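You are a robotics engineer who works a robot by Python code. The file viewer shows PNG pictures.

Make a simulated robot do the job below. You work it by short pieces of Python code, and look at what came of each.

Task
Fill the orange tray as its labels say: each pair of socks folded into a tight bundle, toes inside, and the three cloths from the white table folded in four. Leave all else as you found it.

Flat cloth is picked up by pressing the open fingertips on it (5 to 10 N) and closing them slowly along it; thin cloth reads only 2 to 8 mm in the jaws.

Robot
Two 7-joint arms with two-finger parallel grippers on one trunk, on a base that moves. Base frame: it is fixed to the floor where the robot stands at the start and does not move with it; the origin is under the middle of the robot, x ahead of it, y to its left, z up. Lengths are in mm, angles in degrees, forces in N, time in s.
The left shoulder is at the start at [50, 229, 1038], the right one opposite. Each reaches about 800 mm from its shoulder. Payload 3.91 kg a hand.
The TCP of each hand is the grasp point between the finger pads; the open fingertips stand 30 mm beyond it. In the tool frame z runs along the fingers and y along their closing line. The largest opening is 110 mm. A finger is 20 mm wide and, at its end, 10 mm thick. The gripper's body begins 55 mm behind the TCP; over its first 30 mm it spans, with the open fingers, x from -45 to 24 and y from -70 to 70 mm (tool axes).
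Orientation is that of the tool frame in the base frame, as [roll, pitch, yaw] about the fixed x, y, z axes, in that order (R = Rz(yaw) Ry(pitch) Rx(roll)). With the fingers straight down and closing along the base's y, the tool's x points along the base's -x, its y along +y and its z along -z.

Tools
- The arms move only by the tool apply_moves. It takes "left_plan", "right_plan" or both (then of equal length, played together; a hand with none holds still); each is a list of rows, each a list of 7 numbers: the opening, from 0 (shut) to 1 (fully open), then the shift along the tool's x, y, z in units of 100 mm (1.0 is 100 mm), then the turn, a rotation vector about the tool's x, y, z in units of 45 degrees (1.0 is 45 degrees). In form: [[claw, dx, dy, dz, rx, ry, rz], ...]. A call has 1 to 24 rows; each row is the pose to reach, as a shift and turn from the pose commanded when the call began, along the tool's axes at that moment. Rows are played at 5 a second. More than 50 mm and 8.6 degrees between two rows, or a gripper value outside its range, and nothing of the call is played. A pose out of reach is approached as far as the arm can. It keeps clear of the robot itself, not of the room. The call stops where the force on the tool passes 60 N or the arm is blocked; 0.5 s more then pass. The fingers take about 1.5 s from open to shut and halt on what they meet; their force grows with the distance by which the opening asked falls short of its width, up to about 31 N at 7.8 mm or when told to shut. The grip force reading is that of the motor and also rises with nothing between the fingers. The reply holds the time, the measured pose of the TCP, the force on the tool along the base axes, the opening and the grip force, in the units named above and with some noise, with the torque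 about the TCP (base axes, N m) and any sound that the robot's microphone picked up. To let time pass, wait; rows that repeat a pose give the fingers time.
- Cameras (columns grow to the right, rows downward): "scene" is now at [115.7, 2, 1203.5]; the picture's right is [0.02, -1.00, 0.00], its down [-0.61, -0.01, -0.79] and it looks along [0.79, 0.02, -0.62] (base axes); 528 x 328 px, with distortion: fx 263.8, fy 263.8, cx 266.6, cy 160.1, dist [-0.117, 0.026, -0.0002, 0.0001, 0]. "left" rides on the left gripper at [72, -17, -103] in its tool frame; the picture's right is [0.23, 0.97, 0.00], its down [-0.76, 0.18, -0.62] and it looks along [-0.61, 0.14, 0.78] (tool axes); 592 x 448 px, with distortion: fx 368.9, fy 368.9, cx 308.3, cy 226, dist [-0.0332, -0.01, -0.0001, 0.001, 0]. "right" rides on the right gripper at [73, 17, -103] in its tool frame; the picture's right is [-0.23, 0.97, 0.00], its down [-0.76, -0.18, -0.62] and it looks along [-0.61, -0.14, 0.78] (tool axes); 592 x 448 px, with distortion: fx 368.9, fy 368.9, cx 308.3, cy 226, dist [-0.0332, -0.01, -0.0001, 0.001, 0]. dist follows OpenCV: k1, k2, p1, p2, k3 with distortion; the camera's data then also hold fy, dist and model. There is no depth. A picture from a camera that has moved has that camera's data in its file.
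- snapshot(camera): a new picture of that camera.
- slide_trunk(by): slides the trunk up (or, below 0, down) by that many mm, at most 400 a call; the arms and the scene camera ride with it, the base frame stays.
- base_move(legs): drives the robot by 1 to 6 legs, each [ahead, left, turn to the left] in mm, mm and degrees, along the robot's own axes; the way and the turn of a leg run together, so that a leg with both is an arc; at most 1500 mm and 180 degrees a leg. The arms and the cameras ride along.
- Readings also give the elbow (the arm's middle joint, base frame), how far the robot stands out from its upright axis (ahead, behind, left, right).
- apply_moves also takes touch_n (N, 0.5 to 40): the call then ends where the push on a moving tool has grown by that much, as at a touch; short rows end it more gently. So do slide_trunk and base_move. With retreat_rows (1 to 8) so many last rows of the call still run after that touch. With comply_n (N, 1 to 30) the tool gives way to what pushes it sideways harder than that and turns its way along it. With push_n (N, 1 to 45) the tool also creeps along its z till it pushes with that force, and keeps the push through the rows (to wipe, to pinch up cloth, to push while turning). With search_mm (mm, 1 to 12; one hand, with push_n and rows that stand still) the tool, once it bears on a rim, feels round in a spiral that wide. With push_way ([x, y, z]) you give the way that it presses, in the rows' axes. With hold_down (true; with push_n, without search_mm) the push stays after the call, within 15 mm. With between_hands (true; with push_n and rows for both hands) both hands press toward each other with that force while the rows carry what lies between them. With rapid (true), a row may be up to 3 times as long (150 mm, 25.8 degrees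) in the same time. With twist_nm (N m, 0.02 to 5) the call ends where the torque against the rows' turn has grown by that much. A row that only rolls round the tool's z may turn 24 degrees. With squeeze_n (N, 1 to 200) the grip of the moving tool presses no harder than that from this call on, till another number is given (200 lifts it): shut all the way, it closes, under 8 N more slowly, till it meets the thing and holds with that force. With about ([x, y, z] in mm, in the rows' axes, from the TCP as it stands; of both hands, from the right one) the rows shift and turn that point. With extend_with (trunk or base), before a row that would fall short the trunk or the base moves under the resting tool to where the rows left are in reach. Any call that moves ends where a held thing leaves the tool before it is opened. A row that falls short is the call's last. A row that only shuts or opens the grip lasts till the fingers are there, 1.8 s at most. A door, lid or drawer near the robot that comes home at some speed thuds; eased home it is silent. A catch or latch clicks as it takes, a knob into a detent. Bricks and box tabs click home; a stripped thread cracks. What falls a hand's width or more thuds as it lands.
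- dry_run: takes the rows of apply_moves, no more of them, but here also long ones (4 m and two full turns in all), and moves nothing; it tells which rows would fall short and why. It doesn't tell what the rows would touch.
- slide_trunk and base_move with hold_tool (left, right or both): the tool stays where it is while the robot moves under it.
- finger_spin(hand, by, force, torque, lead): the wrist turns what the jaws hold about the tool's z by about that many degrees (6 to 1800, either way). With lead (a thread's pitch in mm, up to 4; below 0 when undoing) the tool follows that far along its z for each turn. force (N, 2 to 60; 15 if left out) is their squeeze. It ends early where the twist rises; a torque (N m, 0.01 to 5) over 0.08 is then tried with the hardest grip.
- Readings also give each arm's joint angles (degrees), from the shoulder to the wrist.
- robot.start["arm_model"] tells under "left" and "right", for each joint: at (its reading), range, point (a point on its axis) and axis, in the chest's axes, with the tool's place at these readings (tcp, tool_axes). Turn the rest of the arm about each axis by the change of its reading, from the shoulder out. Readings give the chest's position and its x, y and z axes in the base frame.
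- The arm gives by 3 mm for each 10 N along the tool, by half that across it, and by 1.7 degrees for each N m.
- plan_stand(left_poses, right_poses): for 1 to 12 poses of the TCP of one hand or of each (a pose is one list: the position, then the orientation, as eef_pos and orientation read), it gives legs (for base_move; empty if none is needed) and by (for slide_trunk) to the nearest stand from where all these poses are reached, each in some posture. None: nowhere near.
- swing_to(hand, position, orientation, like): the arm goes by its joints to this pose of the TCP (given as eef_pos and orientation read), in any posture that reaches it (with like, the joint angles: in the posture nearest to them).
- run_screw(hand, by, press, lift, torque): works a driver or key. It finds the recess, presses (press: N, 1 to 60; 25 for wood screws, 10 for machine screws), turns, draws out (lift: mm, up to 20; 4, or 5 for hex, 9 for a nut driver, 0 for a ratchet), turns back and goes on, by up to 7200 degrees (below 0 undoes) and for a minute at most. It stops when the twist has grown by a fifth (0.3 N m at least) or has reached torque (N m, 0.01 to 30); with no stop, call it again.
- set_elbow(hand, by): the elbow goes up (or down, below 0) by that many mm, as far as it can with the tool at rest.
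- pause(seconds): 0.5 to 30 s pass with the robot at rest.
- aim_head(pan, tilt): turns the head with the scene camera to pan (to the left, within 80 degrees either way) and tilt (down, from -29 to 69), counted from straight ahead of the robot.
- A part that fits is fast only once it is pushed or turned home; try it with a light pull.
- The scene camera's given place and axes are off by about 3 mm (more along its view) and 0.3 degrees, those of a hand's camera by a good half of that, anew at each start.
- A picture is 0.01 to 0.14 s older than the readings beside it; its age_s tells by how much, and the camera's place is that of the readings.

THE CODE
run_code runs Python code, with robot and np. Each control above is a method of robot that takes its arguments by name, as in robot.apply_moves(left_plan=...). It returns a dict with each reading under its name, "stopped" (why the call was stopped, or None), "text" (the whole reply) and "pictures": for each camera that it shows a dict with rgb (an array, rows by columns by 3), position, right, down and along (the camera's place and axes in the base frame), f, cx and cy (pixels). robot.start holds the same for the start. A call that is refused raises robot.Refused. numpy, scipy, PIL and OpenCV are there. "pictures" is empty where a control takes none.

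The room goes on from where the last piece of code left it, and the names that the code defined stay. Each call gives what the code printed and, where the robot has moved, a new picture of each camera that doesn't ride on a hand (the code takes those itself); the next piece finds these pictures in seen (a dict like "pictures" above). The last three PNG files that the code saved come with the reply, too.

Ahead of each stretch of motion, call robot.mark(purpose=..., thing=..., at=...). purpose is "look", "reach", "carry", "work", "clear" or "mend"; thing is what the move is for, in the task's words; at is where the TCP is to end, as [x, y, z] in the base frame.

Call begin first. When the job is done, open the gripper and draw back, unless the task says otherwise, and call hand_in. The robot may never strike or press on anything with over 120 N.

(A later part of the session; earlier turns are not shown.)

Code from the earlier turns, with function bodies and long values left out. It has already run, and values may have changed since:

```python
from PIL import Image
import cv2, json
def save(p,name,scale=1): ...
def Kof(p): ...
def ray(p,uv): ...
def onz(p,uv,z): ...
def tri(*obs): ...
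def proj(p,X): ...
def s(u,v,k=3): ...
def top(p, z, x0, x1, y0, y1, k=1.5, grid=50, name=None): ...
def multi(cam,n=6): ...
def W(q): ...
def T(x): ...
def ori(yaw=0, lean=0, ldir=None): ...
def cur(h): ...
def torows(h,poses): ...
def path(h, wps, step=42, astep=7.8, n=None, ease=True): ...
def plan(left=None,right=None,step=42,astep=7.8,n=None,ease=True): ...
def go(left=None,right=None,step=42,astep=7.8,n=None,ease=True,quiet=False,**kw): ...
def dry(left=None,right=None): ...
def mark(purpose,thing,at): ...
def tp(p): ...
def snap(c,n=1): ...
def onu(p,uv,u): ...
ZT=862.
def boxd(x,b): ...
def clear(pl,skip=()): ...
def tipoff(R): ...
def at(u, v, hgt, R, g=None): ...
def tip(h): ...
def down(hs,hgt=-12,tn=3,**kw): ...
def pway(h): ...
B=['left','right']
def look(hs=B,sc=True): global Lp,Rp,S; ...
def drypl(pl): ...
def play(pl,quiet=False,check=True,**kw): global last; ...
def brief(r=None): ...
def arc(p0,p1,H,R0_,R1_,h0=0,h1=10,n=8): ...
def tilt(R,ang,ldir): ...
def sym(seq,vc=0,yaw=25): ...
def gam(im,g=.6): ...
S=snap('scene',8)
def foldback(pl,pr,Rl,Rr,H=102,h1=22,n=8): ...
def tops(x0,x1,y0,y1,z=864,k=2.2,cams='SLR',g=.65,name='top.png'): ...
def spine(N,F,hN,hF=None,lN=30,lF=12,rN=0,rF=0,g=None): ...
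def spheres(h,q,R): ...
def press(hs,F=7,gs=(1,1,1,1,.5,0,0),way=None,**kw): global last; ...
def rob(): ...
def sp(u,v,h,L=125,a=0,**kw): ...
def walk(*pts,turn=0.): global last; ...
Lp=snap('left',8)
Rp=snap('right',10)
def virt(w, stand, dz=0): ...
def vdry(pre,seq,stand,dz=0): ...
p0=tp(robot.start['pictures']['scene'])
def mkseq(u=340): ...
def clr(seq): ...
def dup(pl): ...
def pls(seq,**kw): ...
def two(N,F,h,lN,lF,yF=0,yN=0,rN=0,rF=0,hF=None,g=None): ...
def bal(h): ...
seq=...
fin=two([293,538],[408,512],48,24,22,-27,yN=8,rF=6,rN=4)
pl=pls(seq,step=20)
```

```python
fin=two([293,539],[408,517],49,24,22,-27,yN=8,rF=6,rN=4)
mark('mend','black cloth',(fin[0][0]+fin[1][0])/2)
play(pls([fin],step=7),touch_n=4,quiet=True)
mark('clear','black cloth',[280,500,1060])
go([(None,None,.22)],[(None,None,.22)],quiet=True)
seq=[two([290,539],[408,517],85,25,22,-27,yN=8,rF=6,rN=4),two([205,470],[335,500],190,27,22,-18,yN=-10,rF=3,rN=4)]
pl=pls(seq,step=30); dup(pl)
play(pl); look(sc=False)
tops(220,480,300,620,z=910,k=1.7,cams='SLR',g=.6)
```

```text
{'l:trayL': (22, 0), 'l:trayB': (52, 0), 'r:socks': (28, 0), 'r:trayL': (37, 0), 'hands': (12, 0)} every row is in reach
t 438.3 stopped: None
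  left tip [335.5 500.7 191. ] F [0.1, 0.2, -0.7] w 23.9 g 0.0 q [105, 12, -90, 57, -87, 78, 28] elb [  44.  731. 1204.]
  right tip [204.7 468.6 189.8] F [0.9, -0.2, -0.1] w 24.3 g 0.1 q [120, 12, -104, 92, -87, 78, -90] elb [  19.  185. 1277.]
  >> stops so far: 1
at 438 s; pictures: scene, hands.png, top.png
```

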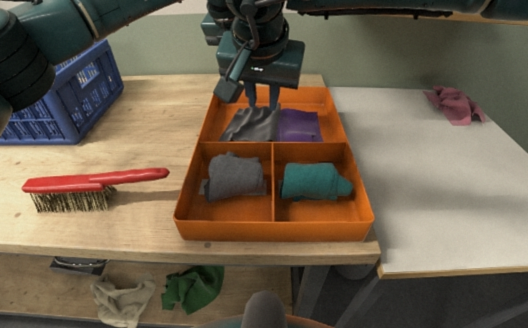

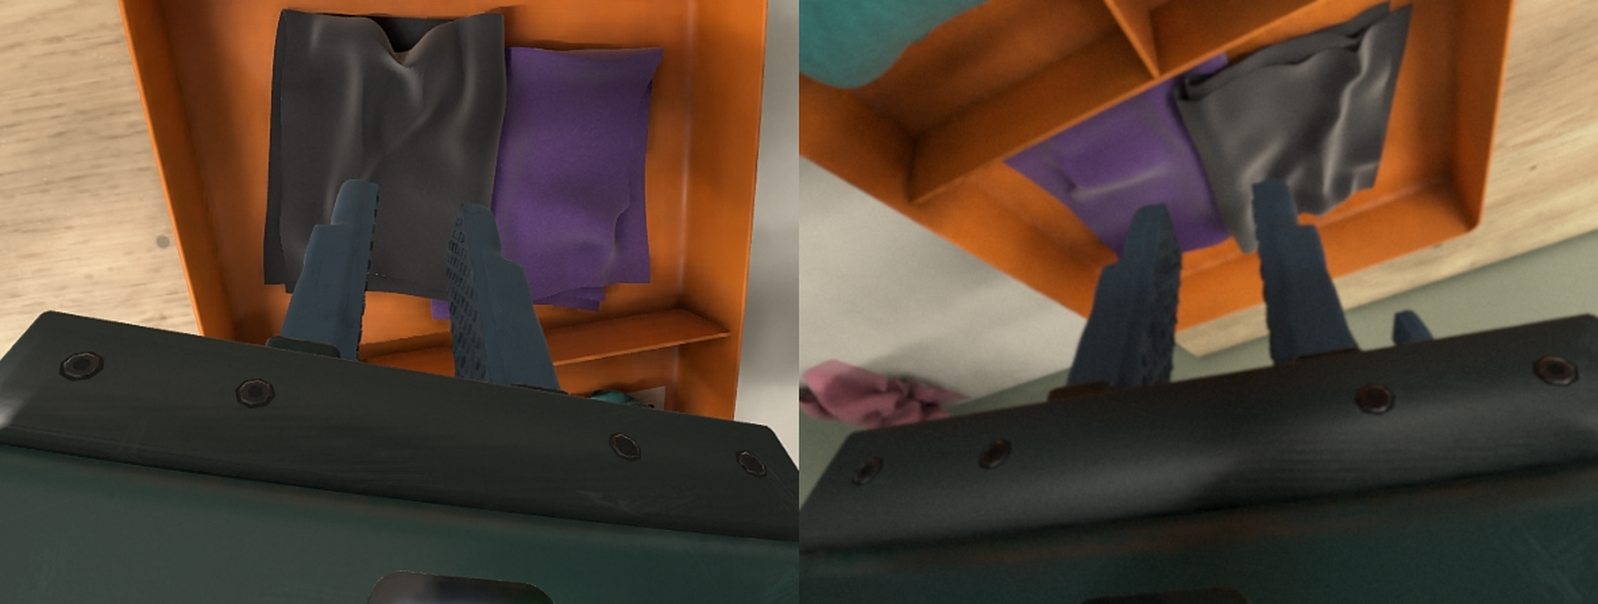

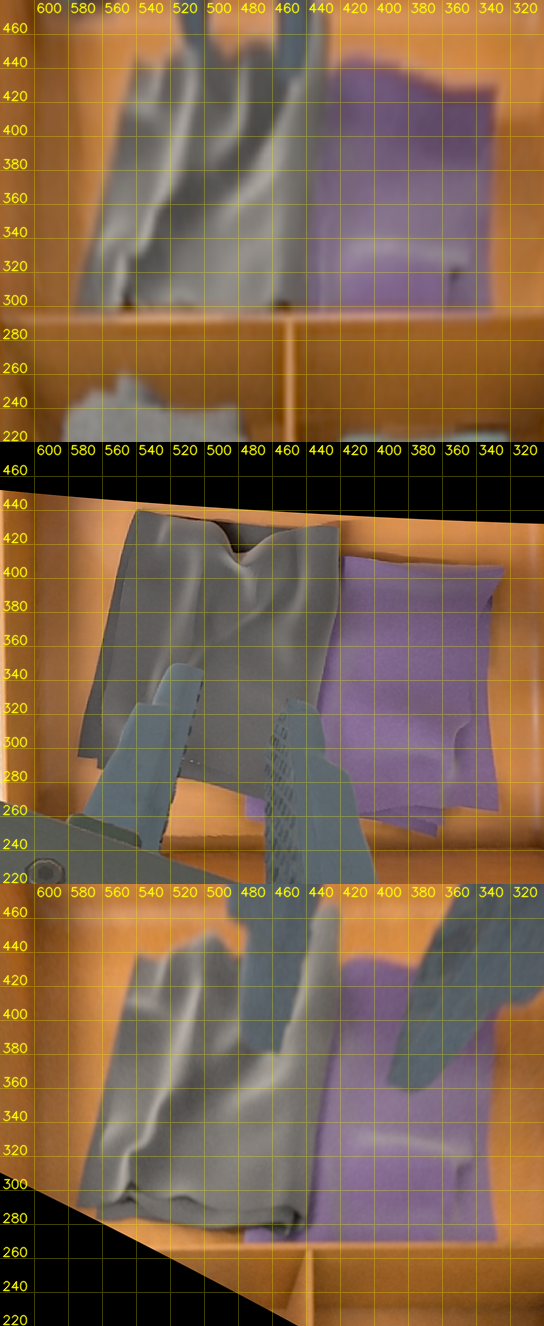

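```python
for px in [(1085,460),(1320,700),(1040,400),(1200,570)]: print(onz(p0,s(*px,k=2.5),0).round())
wl=[at(300,490,175,ori(-20,34),.28),at(285,480,145,ori(-20,42),.28)]
wr=[at(205,400,190,ori(115,27,15),.28),at(235,345,170,ori(70,34,28),.28),at(275,317,145,ori(30,42),.28)]
pl=plan(wl,wr); print(len(pl['left'])); dup(pl)
```

```text
[  507. -1108.     0.]
[ -230. -1100.     0.]
[  774. -1160.     0.]
[  106. -1121.     0.]
20
{'l:socks': (60, 19), 'r:socks': (54, 18), 'r:trayR': (50, 19), 'hands': (0, 4)} every row is in reach
at 438 s; pictures: scene
```

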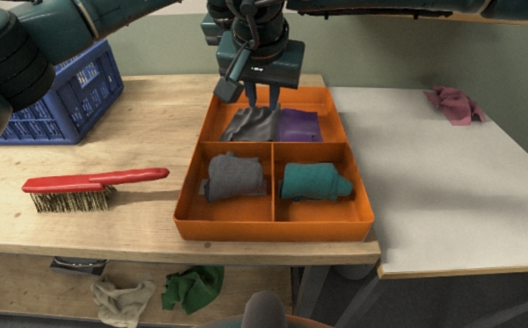

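```python
wl=[at(338,540,185,ori(-20,28),.28),at(315,525,170,ori(-20,36),.28),at(285,485,145,ori(-20,42),.28)]
wr=[at(200,385,190,ori(150,27,5),.28),at(215,335,180,ori(90,30,25),.28),at(275,317,145,ori(30,42),.28)]
pl=plan(wl,wr); print(len(pl['left'])); dup(pl)
assert clear(pl)['hands'][0]>15
mark('reach','pink cloth',[330,-180,1030])
play(pl,quiet=True)
walk((-305,115),(-245,-38),turn=-8)
look()
```

```text
20
{'l:socks': (60, 19), 'r:socks': (54, 18), 'r:trayR': (50, 19), 'hands': (37, 1)} every row is in reach
t 448.2 stopped: None
  left tip [340.  -99.9 144.4] F [0.0, 0.0, -0.5] w 29.6 g 0.2 q [102, 26, -97, 96, -114, 62, 58] elb [ 131.  256. 1184.]
  right tip [ 306.  -263.6  145.4] F [1.1, -0.6, -0.1] w 30.8 g 0.0 q [109, 48, -106, 105, -101, 49, 35] elb [ -46. -520. 1194.]
  >> stops so far: 1
robot [-246.9  -39.5   -7.7]
at 448 s; pictures: scene, hands.png, scene.png
```

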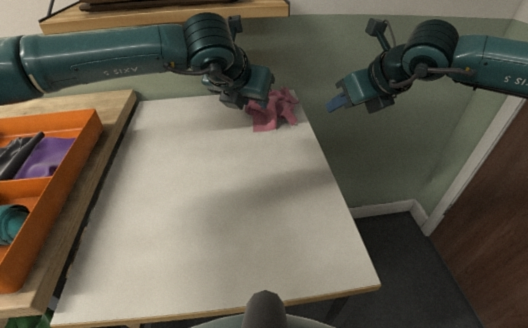

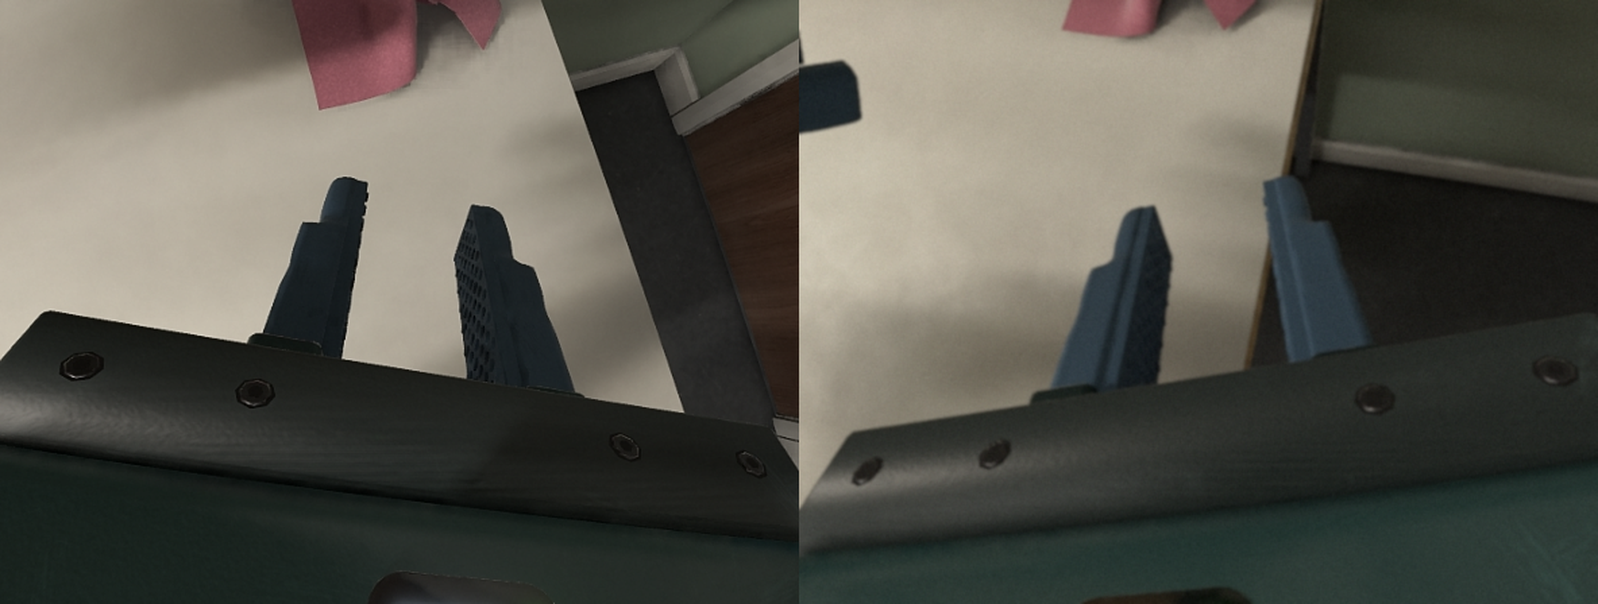

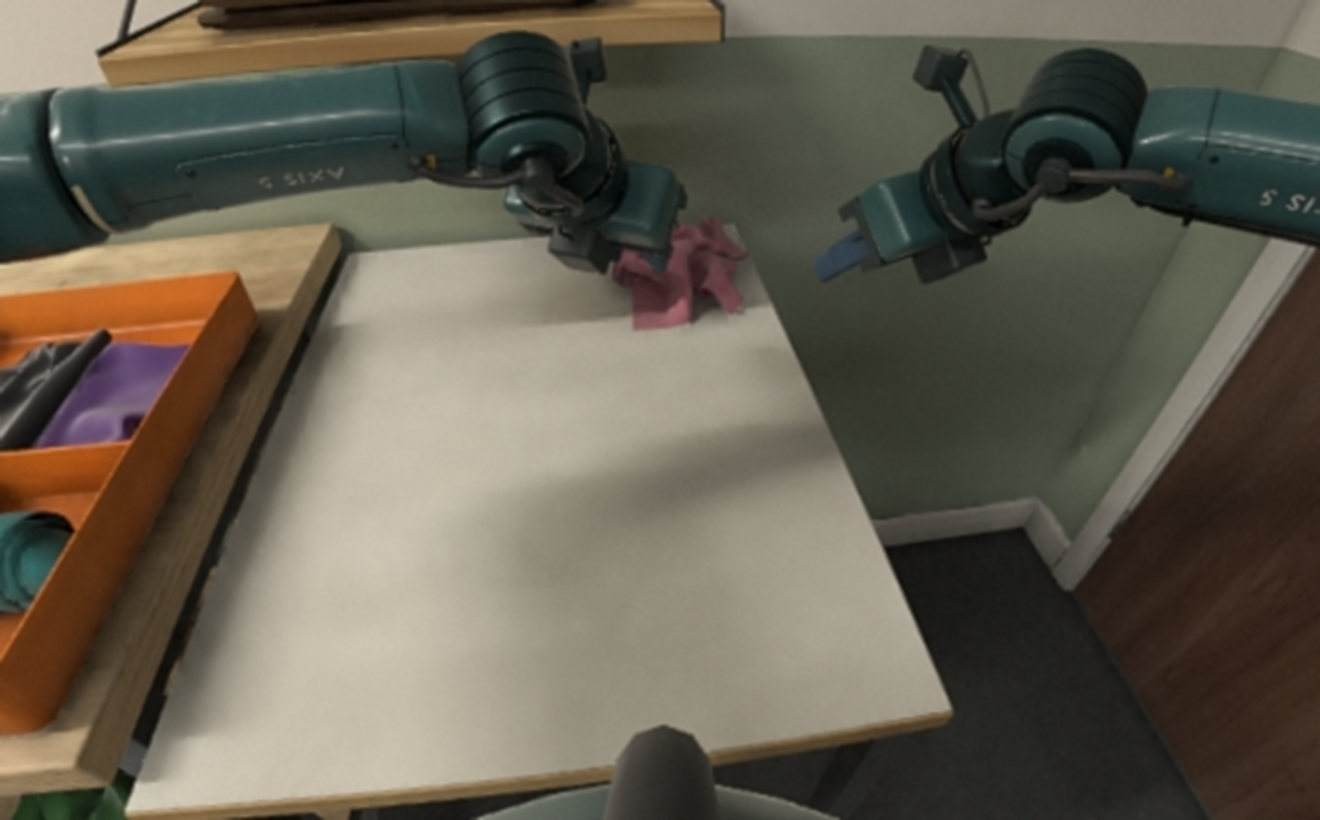

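```python
La,Ra,Sa=Lp,Rp,S
print(onz(Lp,s(319,110,k=1.35),863),onz(Rp,s(1063-799,30,k=1.35),863),tri((Lp,s(484,49,k=1.35)),(Rp,s(1226-799,29,k=1.35))))
wl=[at(440,-98,62,ori(-24,42),.28)]; wr=[at(450,-225,62,ori(22,42),.28)]
pl=plan(wl,wr,step=34); dup(pl)
assert clear(pl)['l:shelf'][0]>15
mark('reach','pink cloth',(wl[0][0]+wr[0][0])/2)
play(pl); look(sc=False)
tops(420,620,-280,-60,z=864,k=3.4,cams='LR',g=.75)
```

```text
[ 450.25258847 -100.72687885  863.        ] [ 449.85572247 -104.50610756  863.        ] (array([ 462.1, -213.7,  862.4]), [0.0, 0.0])
{'l:shelf': (18, 1), 'hands': (27, 6)} every row is in reach
t 450.5 stopped: None
  left tip [439.8 -97.9  62.7] F [-0.1, -0.1, -0.5] w 29.6 g 0.0 q [91, 17, -99, 70, -116, 51, 49] elb [ 145.  208. 1130.]
  right tip [ 450.2 -224.8   62.3] F [1.0, -0.6, -0.1] w 30.8 g 0.0 q [92, 22, -102, 61, -92, 40, 13] elb [  53. -413. 1134.]
  >> stops so far: 1
at 451 s; pictures: scene, hands.png, top.png
```

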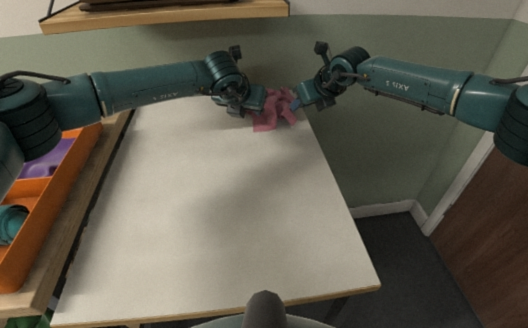

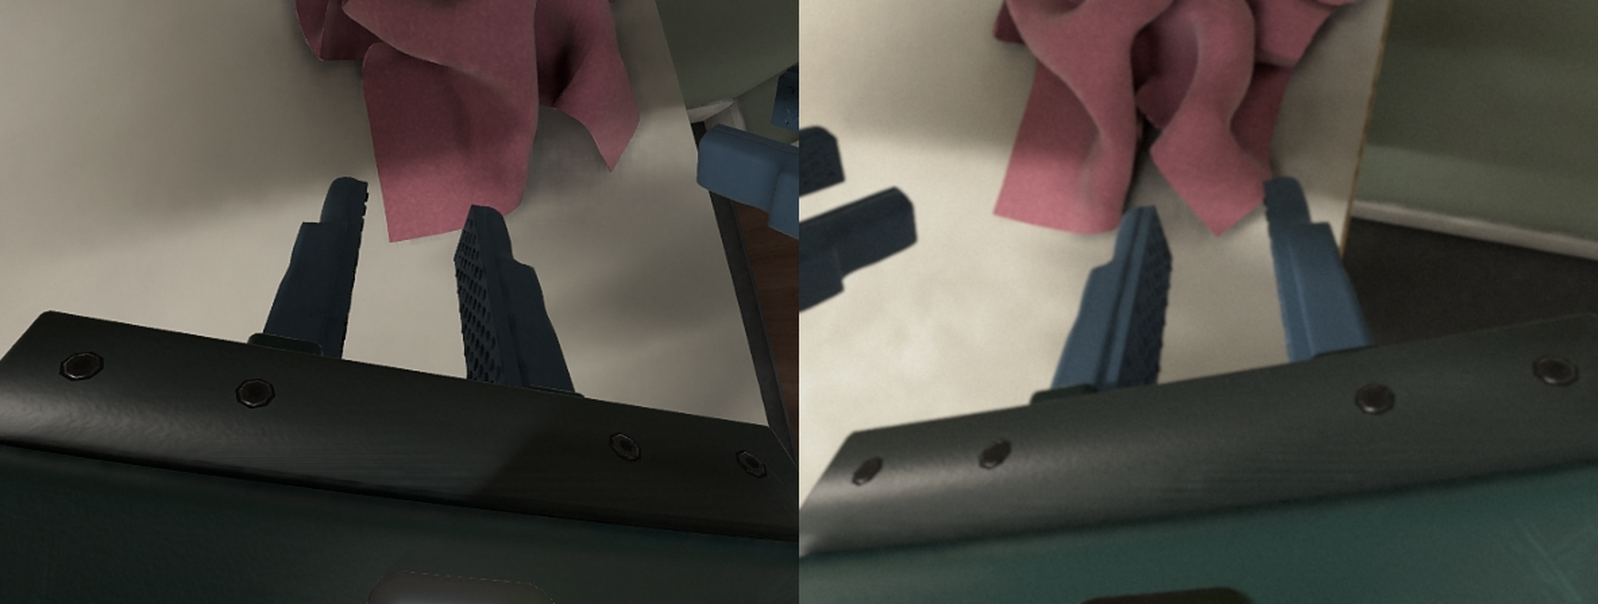

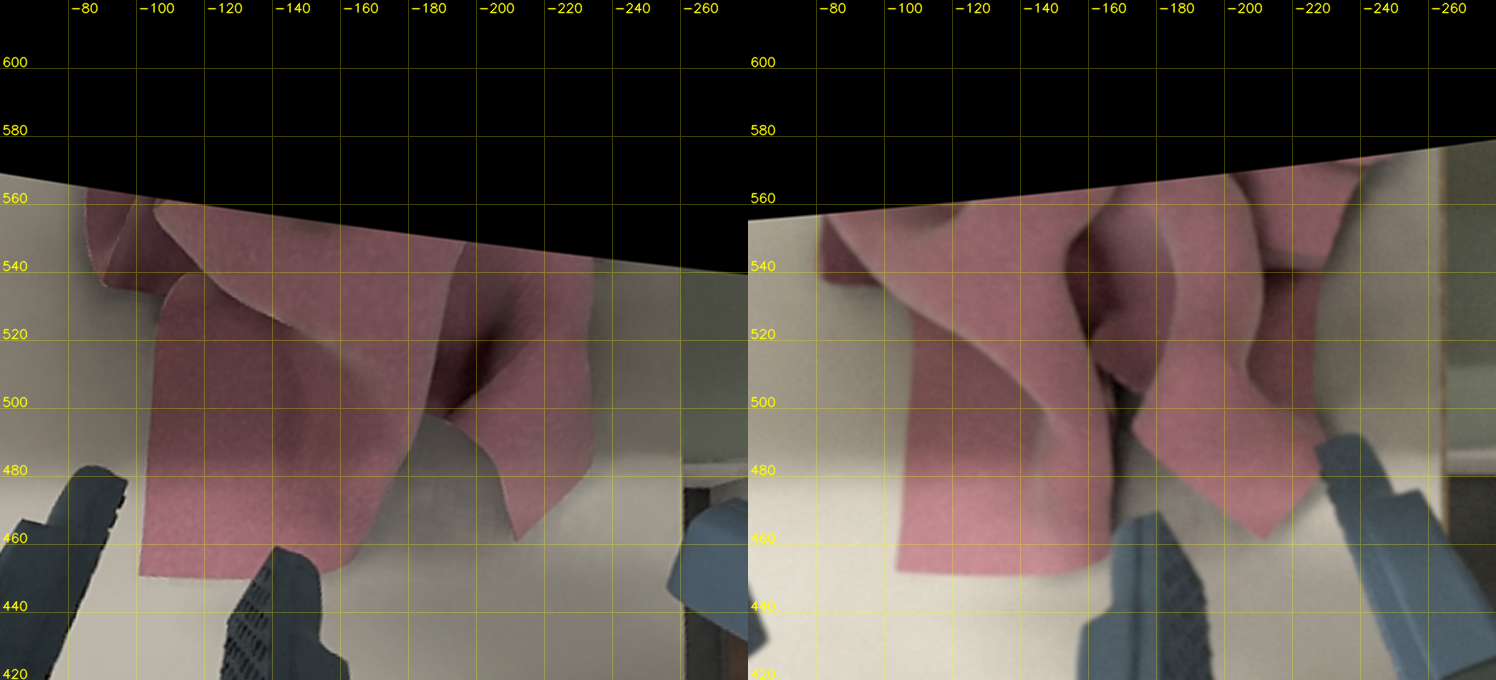

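```python
def LR(a,b): return tri((Lp,s(*a,k=1.35)),(Rp,s(b[0]-799,b[1],k=1.35)))
print(LR((612,171),(1220,235)),LR((389,242),(994,214)))
print(tri((Lp,s(637,130,k=1.35)),(Rp,s(1270-799,185,k=1.35))),LR((575,120),(1153,148)),LR((553,107),(1153,148)))
Image.fromarray(np.hstack([cv2.resize(gam(Lp['rgb'],.7)[0:190,250:520],None,fx=3,fy=3,interpolation=cv2.INTER_CUBIC),cv2.resize(gam(Rp['rgb'],.8)[0:190,130:400],None,fx=3,fy=3,interpolation=cv2.INTER_CUBIC)])).save('crop.png')
for yl,yr in [(-20,25),(-25,30),(-28,32),(-32,30)]:
    print(yl,yr); dup(plan([at(469,-124,30,ori(yl,42)),at(469,-124,0,ori(yl,42))],[at(485,-208,30,ori(yr,42)),at(485,-208,0,ori(yr,42))],step=15))
```

```text
(array([ 461.7, -213. ,  863.6]), [0.5, 0.5]) (array([ 452.1, -101.3,  859.6]), [0.5, 0.5])
(array([ 482.1, -230.2,  866.6]), [4.6, 4.6]) (array([ 483.1, -184.7,  891.4]), [3.4, 3.4]) (array([ 489.6, -181.1,  882.4]), [0.1, 0.1])
-20 25
{'l:shelf': (49, 0), 'hands': (-16, 4)} every row is in reach
-25 30
{'l:shelf': (49, 0), 'hands': (-2, 4)} every row is in reach
-28 32
{'l:shelf': (49, 0), 'hands': (5, 4)} every row is in reach
-32 30
{'l:shelf': (48, 0), 'hands': (8, 4)} every row is in reach
at 451 s; pictures: scene, crop.png
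```

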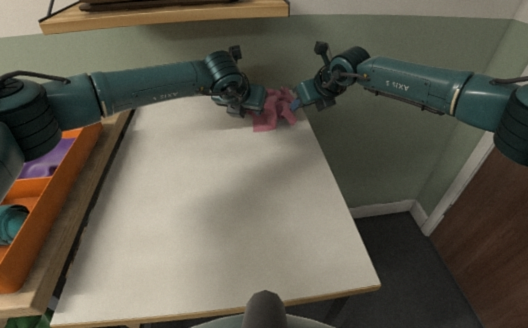

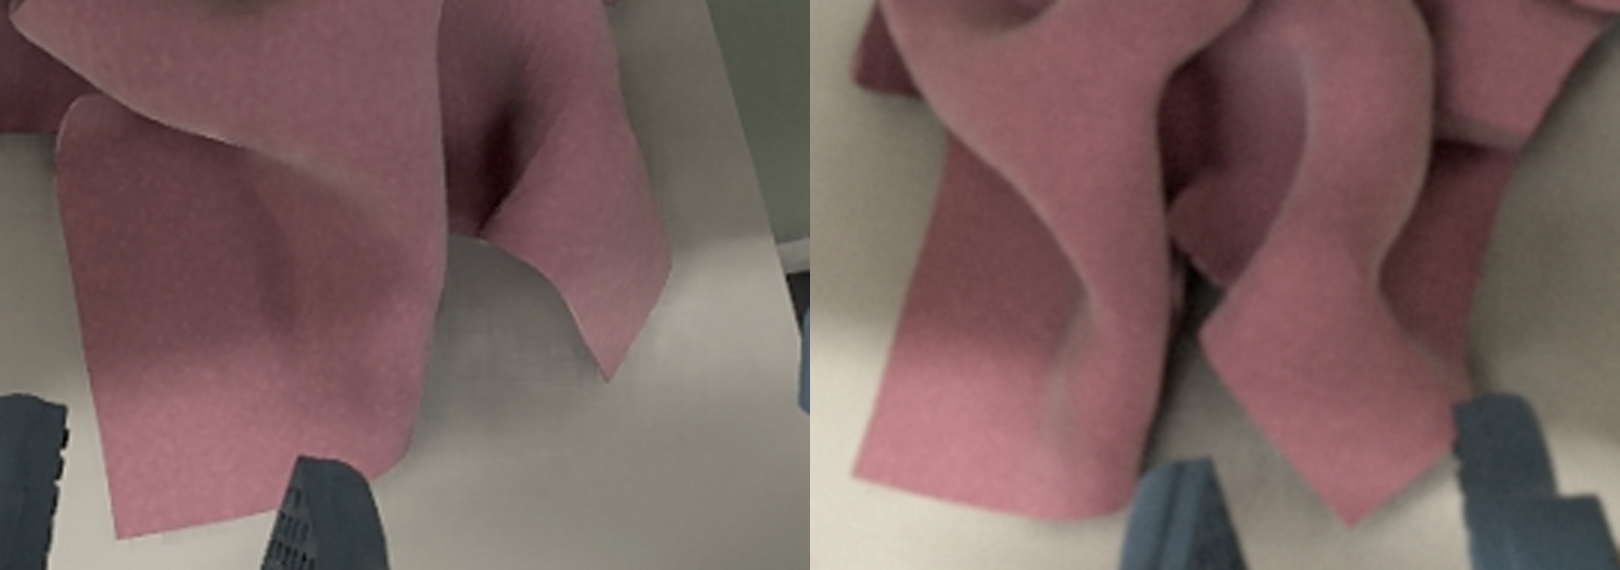

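```python
RL=ori(-32,42);RR=ori(32,42)
pl=plan([at(466,-118,34,RL),at(471,-124,9,RL)],[at(482,-213,40,RR),at(488,-211,9,RR)],step=20); dup(pl)
mark('reach','pink cloth',(pl['left'][-1][0]+pl['right'][-1][0])/2)
play(pl,quiet=True); down(B)
look(sc=False)
```

```text
{'l:shelf': (48, 0), 'hands': (14, 4)} every row is in reach
t 454.0 stopped: stopped in row 5 (right hand): the force on the tool changed by as much as was asked; the commanded pose now lies on the row's line, as far along as the tool got
  left tip [ 470.8 -124.1   -0.5] F [0.0, -0.1, 0.0] w 29.6 g 0.1 q [83, 9, -97, 50, -108, 40, 27] elb [ 145.  162. 1085.]
  right tip [ 488.2 -211.    -1.1] F [1.1, -0.5, 0.8] w 30.8 g 0.1 q [81, 6, -89, 27, -76, 43, -28] elb [  75. -334. 1075.]
  >> stops so far: 1
at 454 s; pictures: scene, hands.png
```

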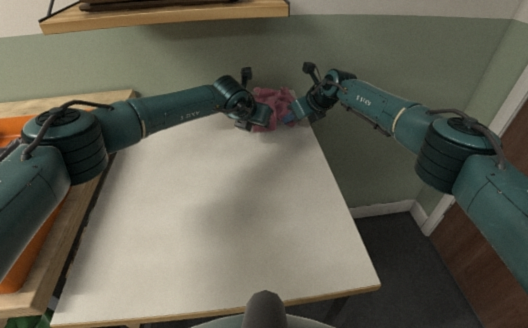

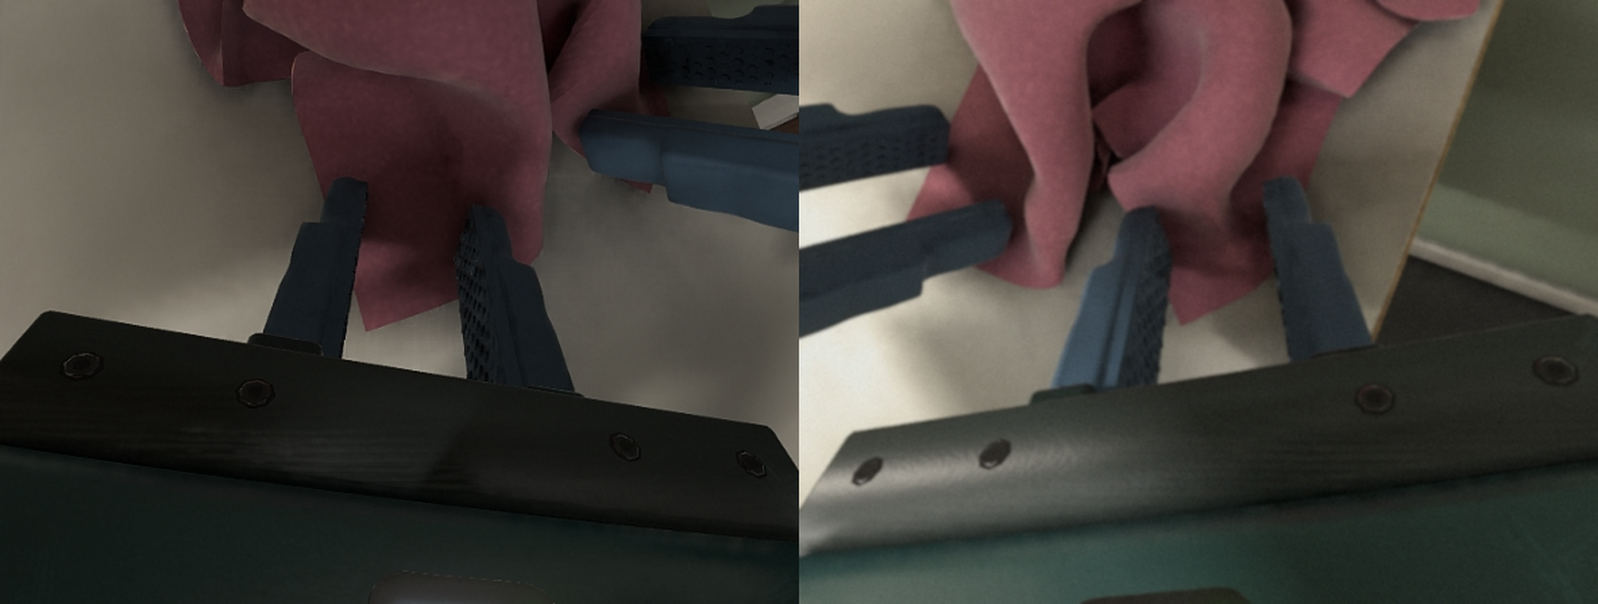

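```python
mark('work','pink cloth',(cur('left')[0]+cur('right')[0])/2)
press(B,8,gs=[1,1,1,.5,0,0,0])
look(sc=False)
```

```text
t 456.6 stopped: None
  left tip [ 471.1 -124.4   -0.8] F [0.1, -0.1, 8.8] w 1.9 g 30.8 q [82, 9, -97, 50, -109, 39, 28] elb [ 144.  163. 1083.]
  right tip [ 488.2 -211.4   -1.4] F [2.2, -1.0, 7.5] w 1.9 g 32.1 q [80, 7, -89, 27, -76, 42, -28] elb [  74. -334. 1073.]
  >> stops so far: 1
at 457 s; pictures: scene, hands.png
```

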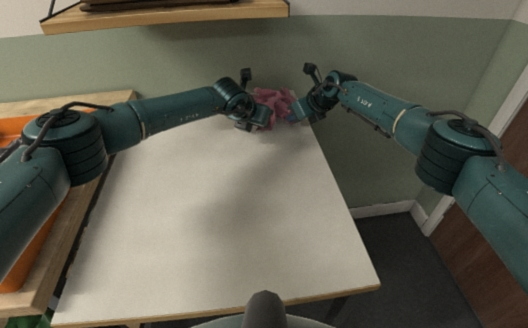

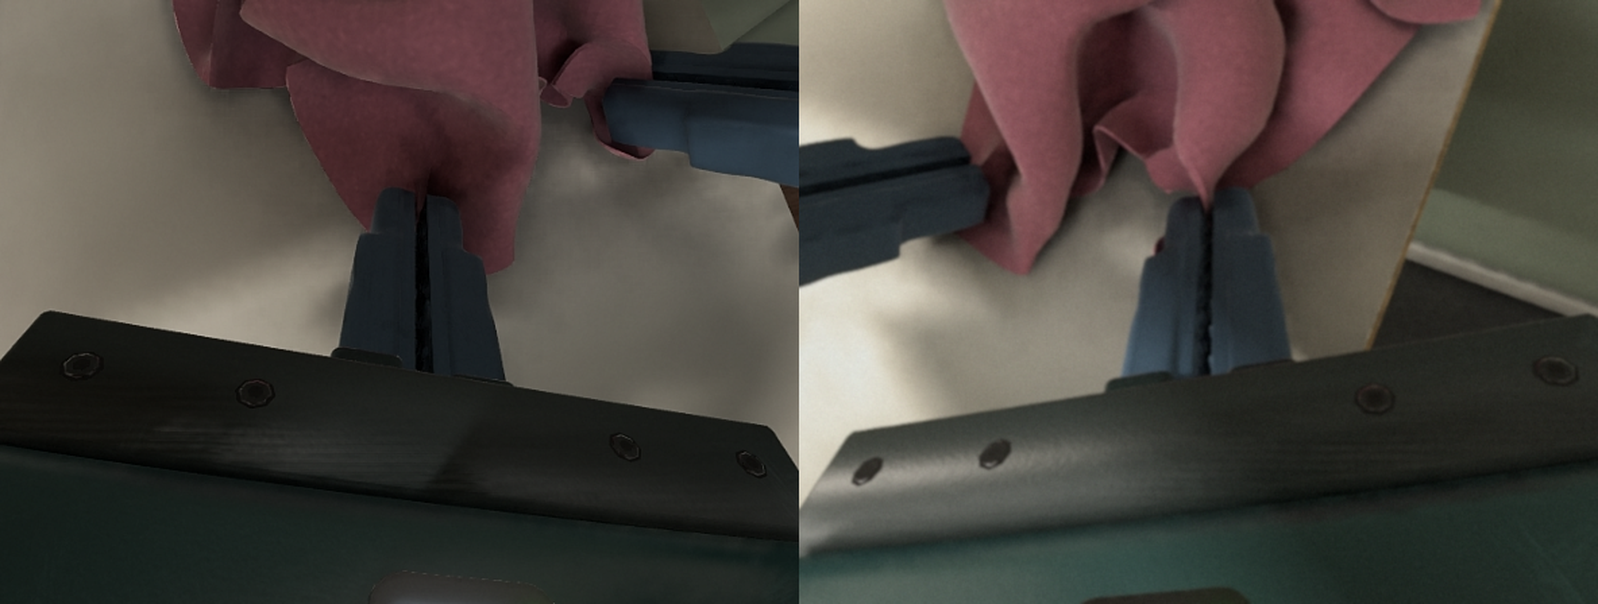

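```python
wl=[at(450,-108,18,ori(-32,42)),at(365,-35,70,ori(-32,42)),at(255,12,175,ori(-32,40)),at(150,28,295,ori(-30,36))]
wr=[at(462,-213,18,ori(34,42)),at(362,-187,70,ori(40,42)),at(246,-158,175,ori(44,40)),at(138,-147,295,ori(44,38))]
pl=plan(wl,wr,step=30); dup(pl); print(len(pl['left']))
assert clear(pl)['l:shelf'][0]>15 and clear(pl)['hands'][0]>8
mark('work','pink cloth',(wl[-1][0]+wr[-1][0])/2)
play(pl); look()
```

```text
{'l:shelf': (54, 6), 'r:shelf': (62, 6), 'hands': (23, 0)} every row is in reach
17
t 460.4 stopped: None
  left tip [152.8  26.2 293.3] F [0.0, 0.0, -0.8] w 1.9 g 30.9 q [124, 49, -79, 126, -80, 87, 58] elb [  43.  372. 1250.]
  right tip [ 141.5 -145.7  292.9] F [1.0, -0.4, -0.3] w 1.9 g 30.7 q [123, 44, -85, 118, -72, 69, 28] elb [ -60. -504. 1257.]
  >> stops so far: 1
at 461 s; pictures: scene, hands.png, scene.png
```

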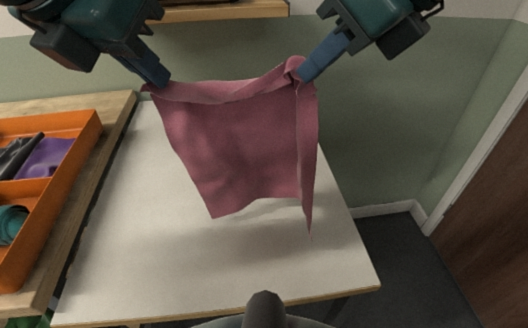

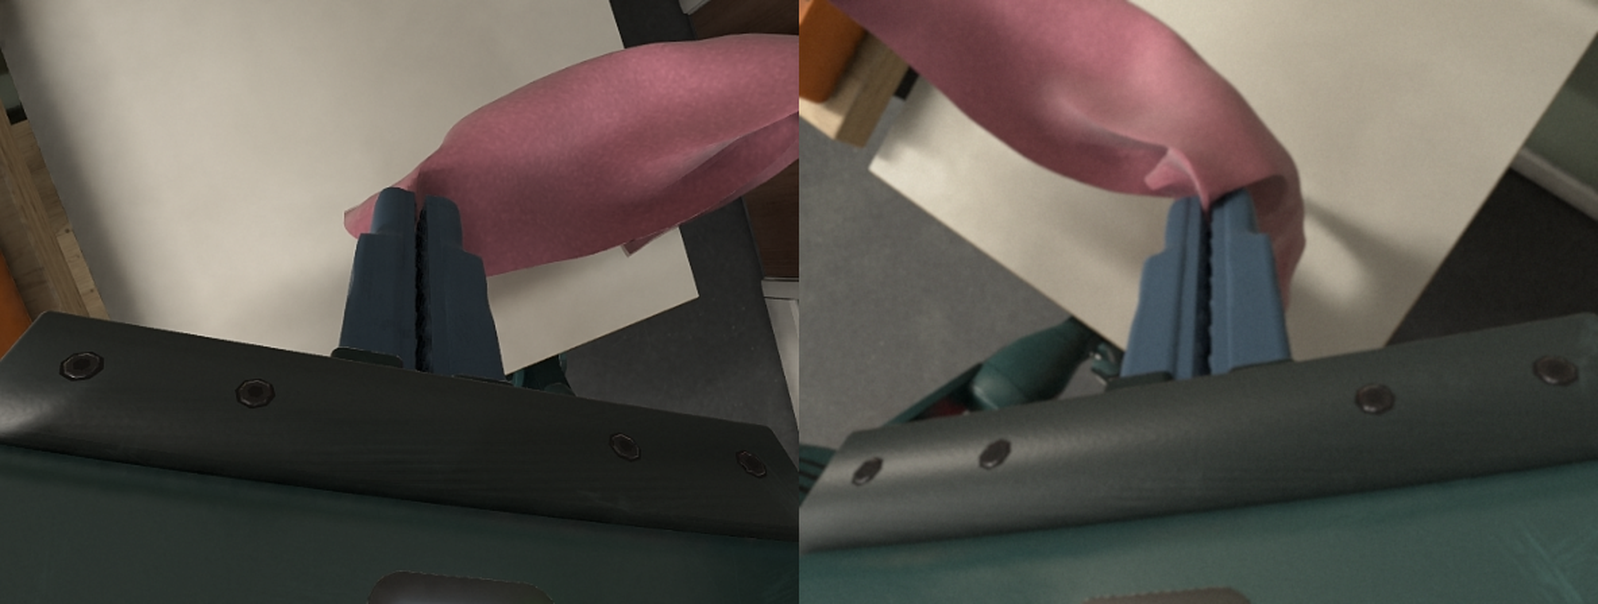

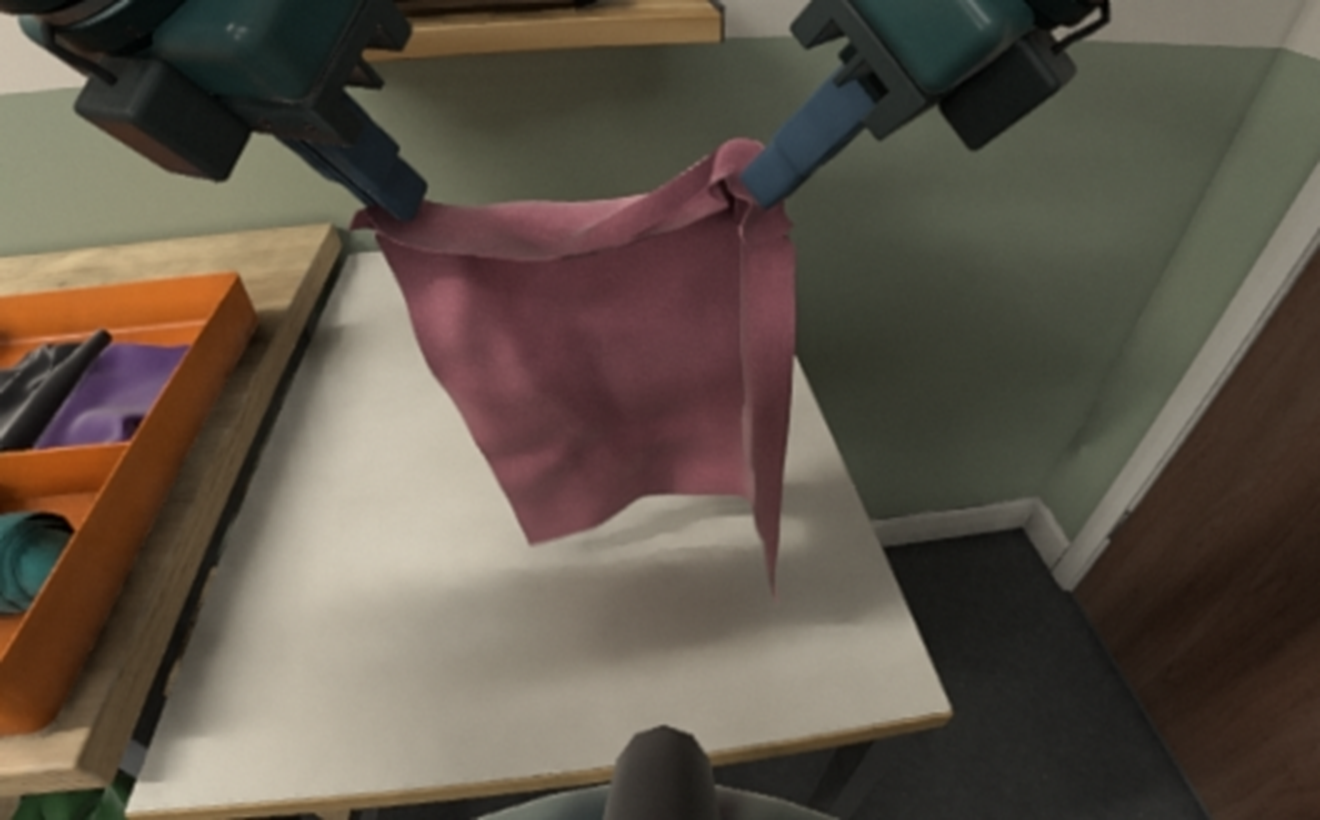

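```python
wl=[at(152,42,298,ori(-28,36))]; wr=[at(138,-160,298,ori(28,38))]
mark('work','pink cloth',(wl[-1][0]+wr[-1][0])/2)
go(wl,wr,n=5); look()
```

```text
t 462.6 stopped: None
  left tip [152.5  40.7 299. ] F [1.2, -4.9, 0.1] w 1.9 g 30.9 q [126, 52, -79, 126, -79, 87, 58] elb [  32.  385. 1248.]
  right tip [ 137.8 -158.3  297.4] F [-0.1, 4.6, -0.8] w 1.9 g 31.0 q [129, 43, -87, 121, -77, 73, 48] elb [ -70. -498. 1276.]
  >> stops so far: 1
at 463 s; pictures: scene, hands.png, scene.png
```

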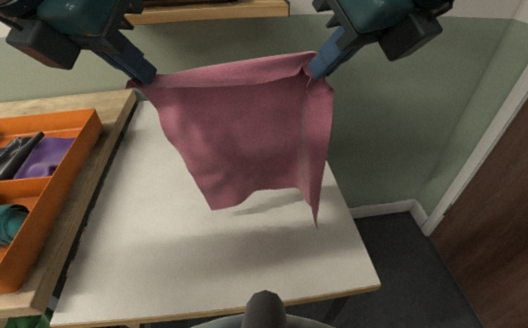

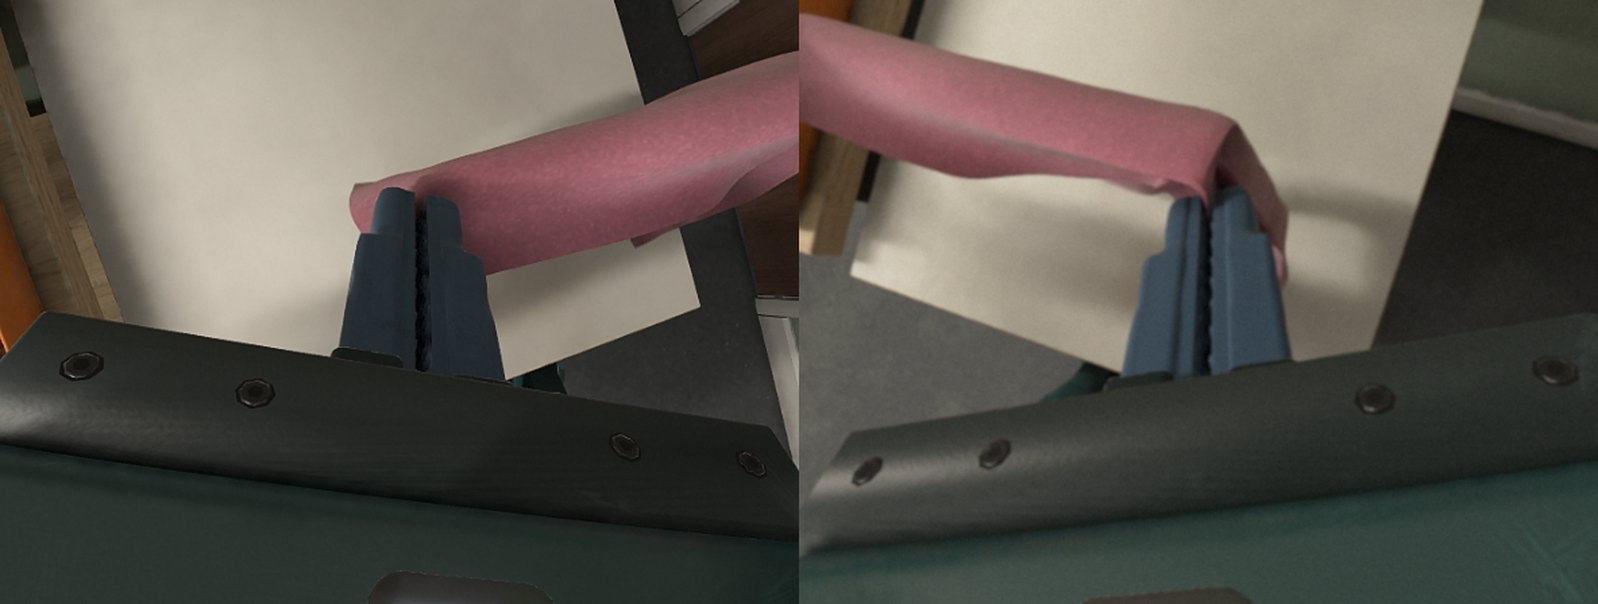

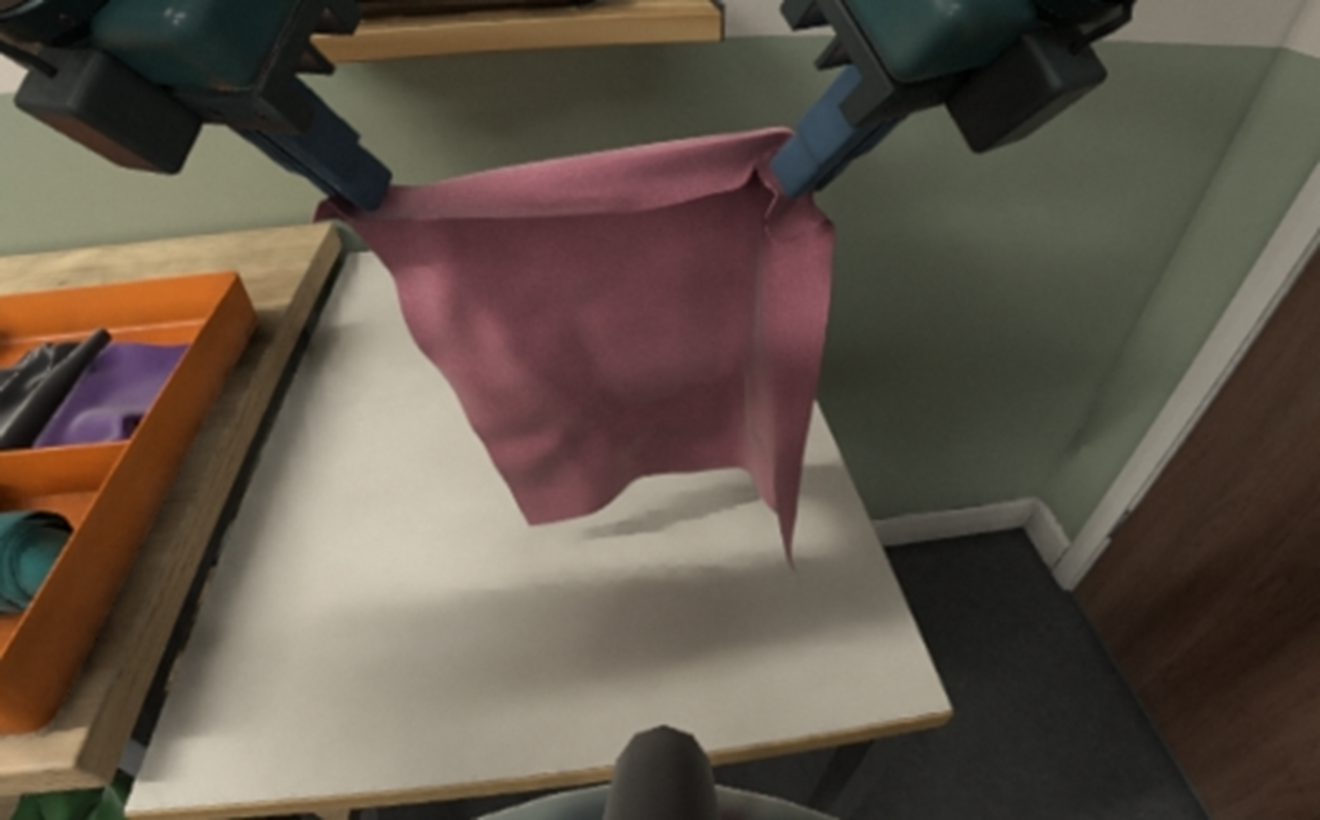

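```python
print(tri((S,s(793,570,k=2.5)),(Lp,s(636,246,k=1.35))))
for nm,px,us in [('BL',(530,525),(150,170,190)),('BM',(640,478),(160,180,200)),('BM2',(743,468),(160,180,200))]:
    print(nm,[(onu(S,s(*px,k=2.5),u)-[0,0,ZT]).round().tolist() for u in us])
def lay(seq,vc=-59,a=-4,hw=98,yl=-28,yr=45):
    wl=[];wr=[]; d=np.array([np.cos(np.radians(a)),np.sin(np.radians(a))]); n=np.array([-d[1],d[0]])
    for u,h,ln in seq:
        c=np.array([145,vc])+d*(u-145)
        wl.append(at(*(c+n*hw),h,ori(yl,ln))); wr.append(at(*(c-n*hw),h,ori(yr,ln)))
    return wl,wr
wl,wr=lay([(150,298,34),(190,272,36),(235,238,39),(292,184,43),(355,124,45),(425,70,45)])
dup(plan(wl,wr,step=26))
```

```text
(array([  99.2, -176.5,  919.4]), [4.5, 4.5])
BL [[150.0, -3.0, 66.0], [170.0, 1.0, 40.0], [190.0, 5.0, 15.0]]
BM [[160.0, -80.0, 91.0], [180.0, -81.0, 68.0], [200.0, -83.0, 45.0]]
BM2 [[160.0, -150.0, 90.0], [180.0, -156.0, 68.0], [200.0, -163.0, 45.0]]
{'l:shelf': (25, 12), 'r:shelf': (38, 13)} every row is in reach
at 464 s; pictures: scene
```

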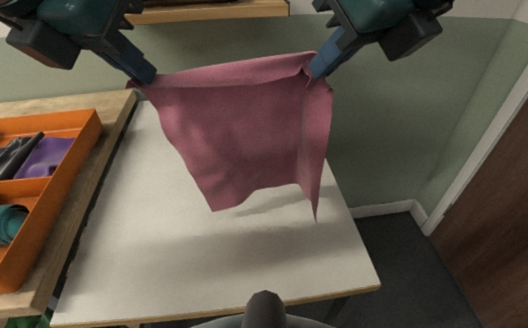

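```python
wl,wr=lay([(160,290,28)],hw=97,yr=48)
go(wl,wr,n=4); look()
```

```text
t 465.3 stopped: None
  left tip [166.9  38.1 288.6] F [0.0, -0.1, -0.7] w 1.9 g 31.1 q [124, 48, -82, 119, -76, 91, 55] elb [  49.  366. 1253.]
  right tip [ 153.1 -158.6  290.5] F [0.6, -0.3, -0.3] w 1.9 g 31.0 q [123, 40, -86, 109, -66, 78, 18] elb [ -43. -487. 1264.]
  >> stops so far: 1
at 466 s; pictures: scene, hands.png, scene.png
```

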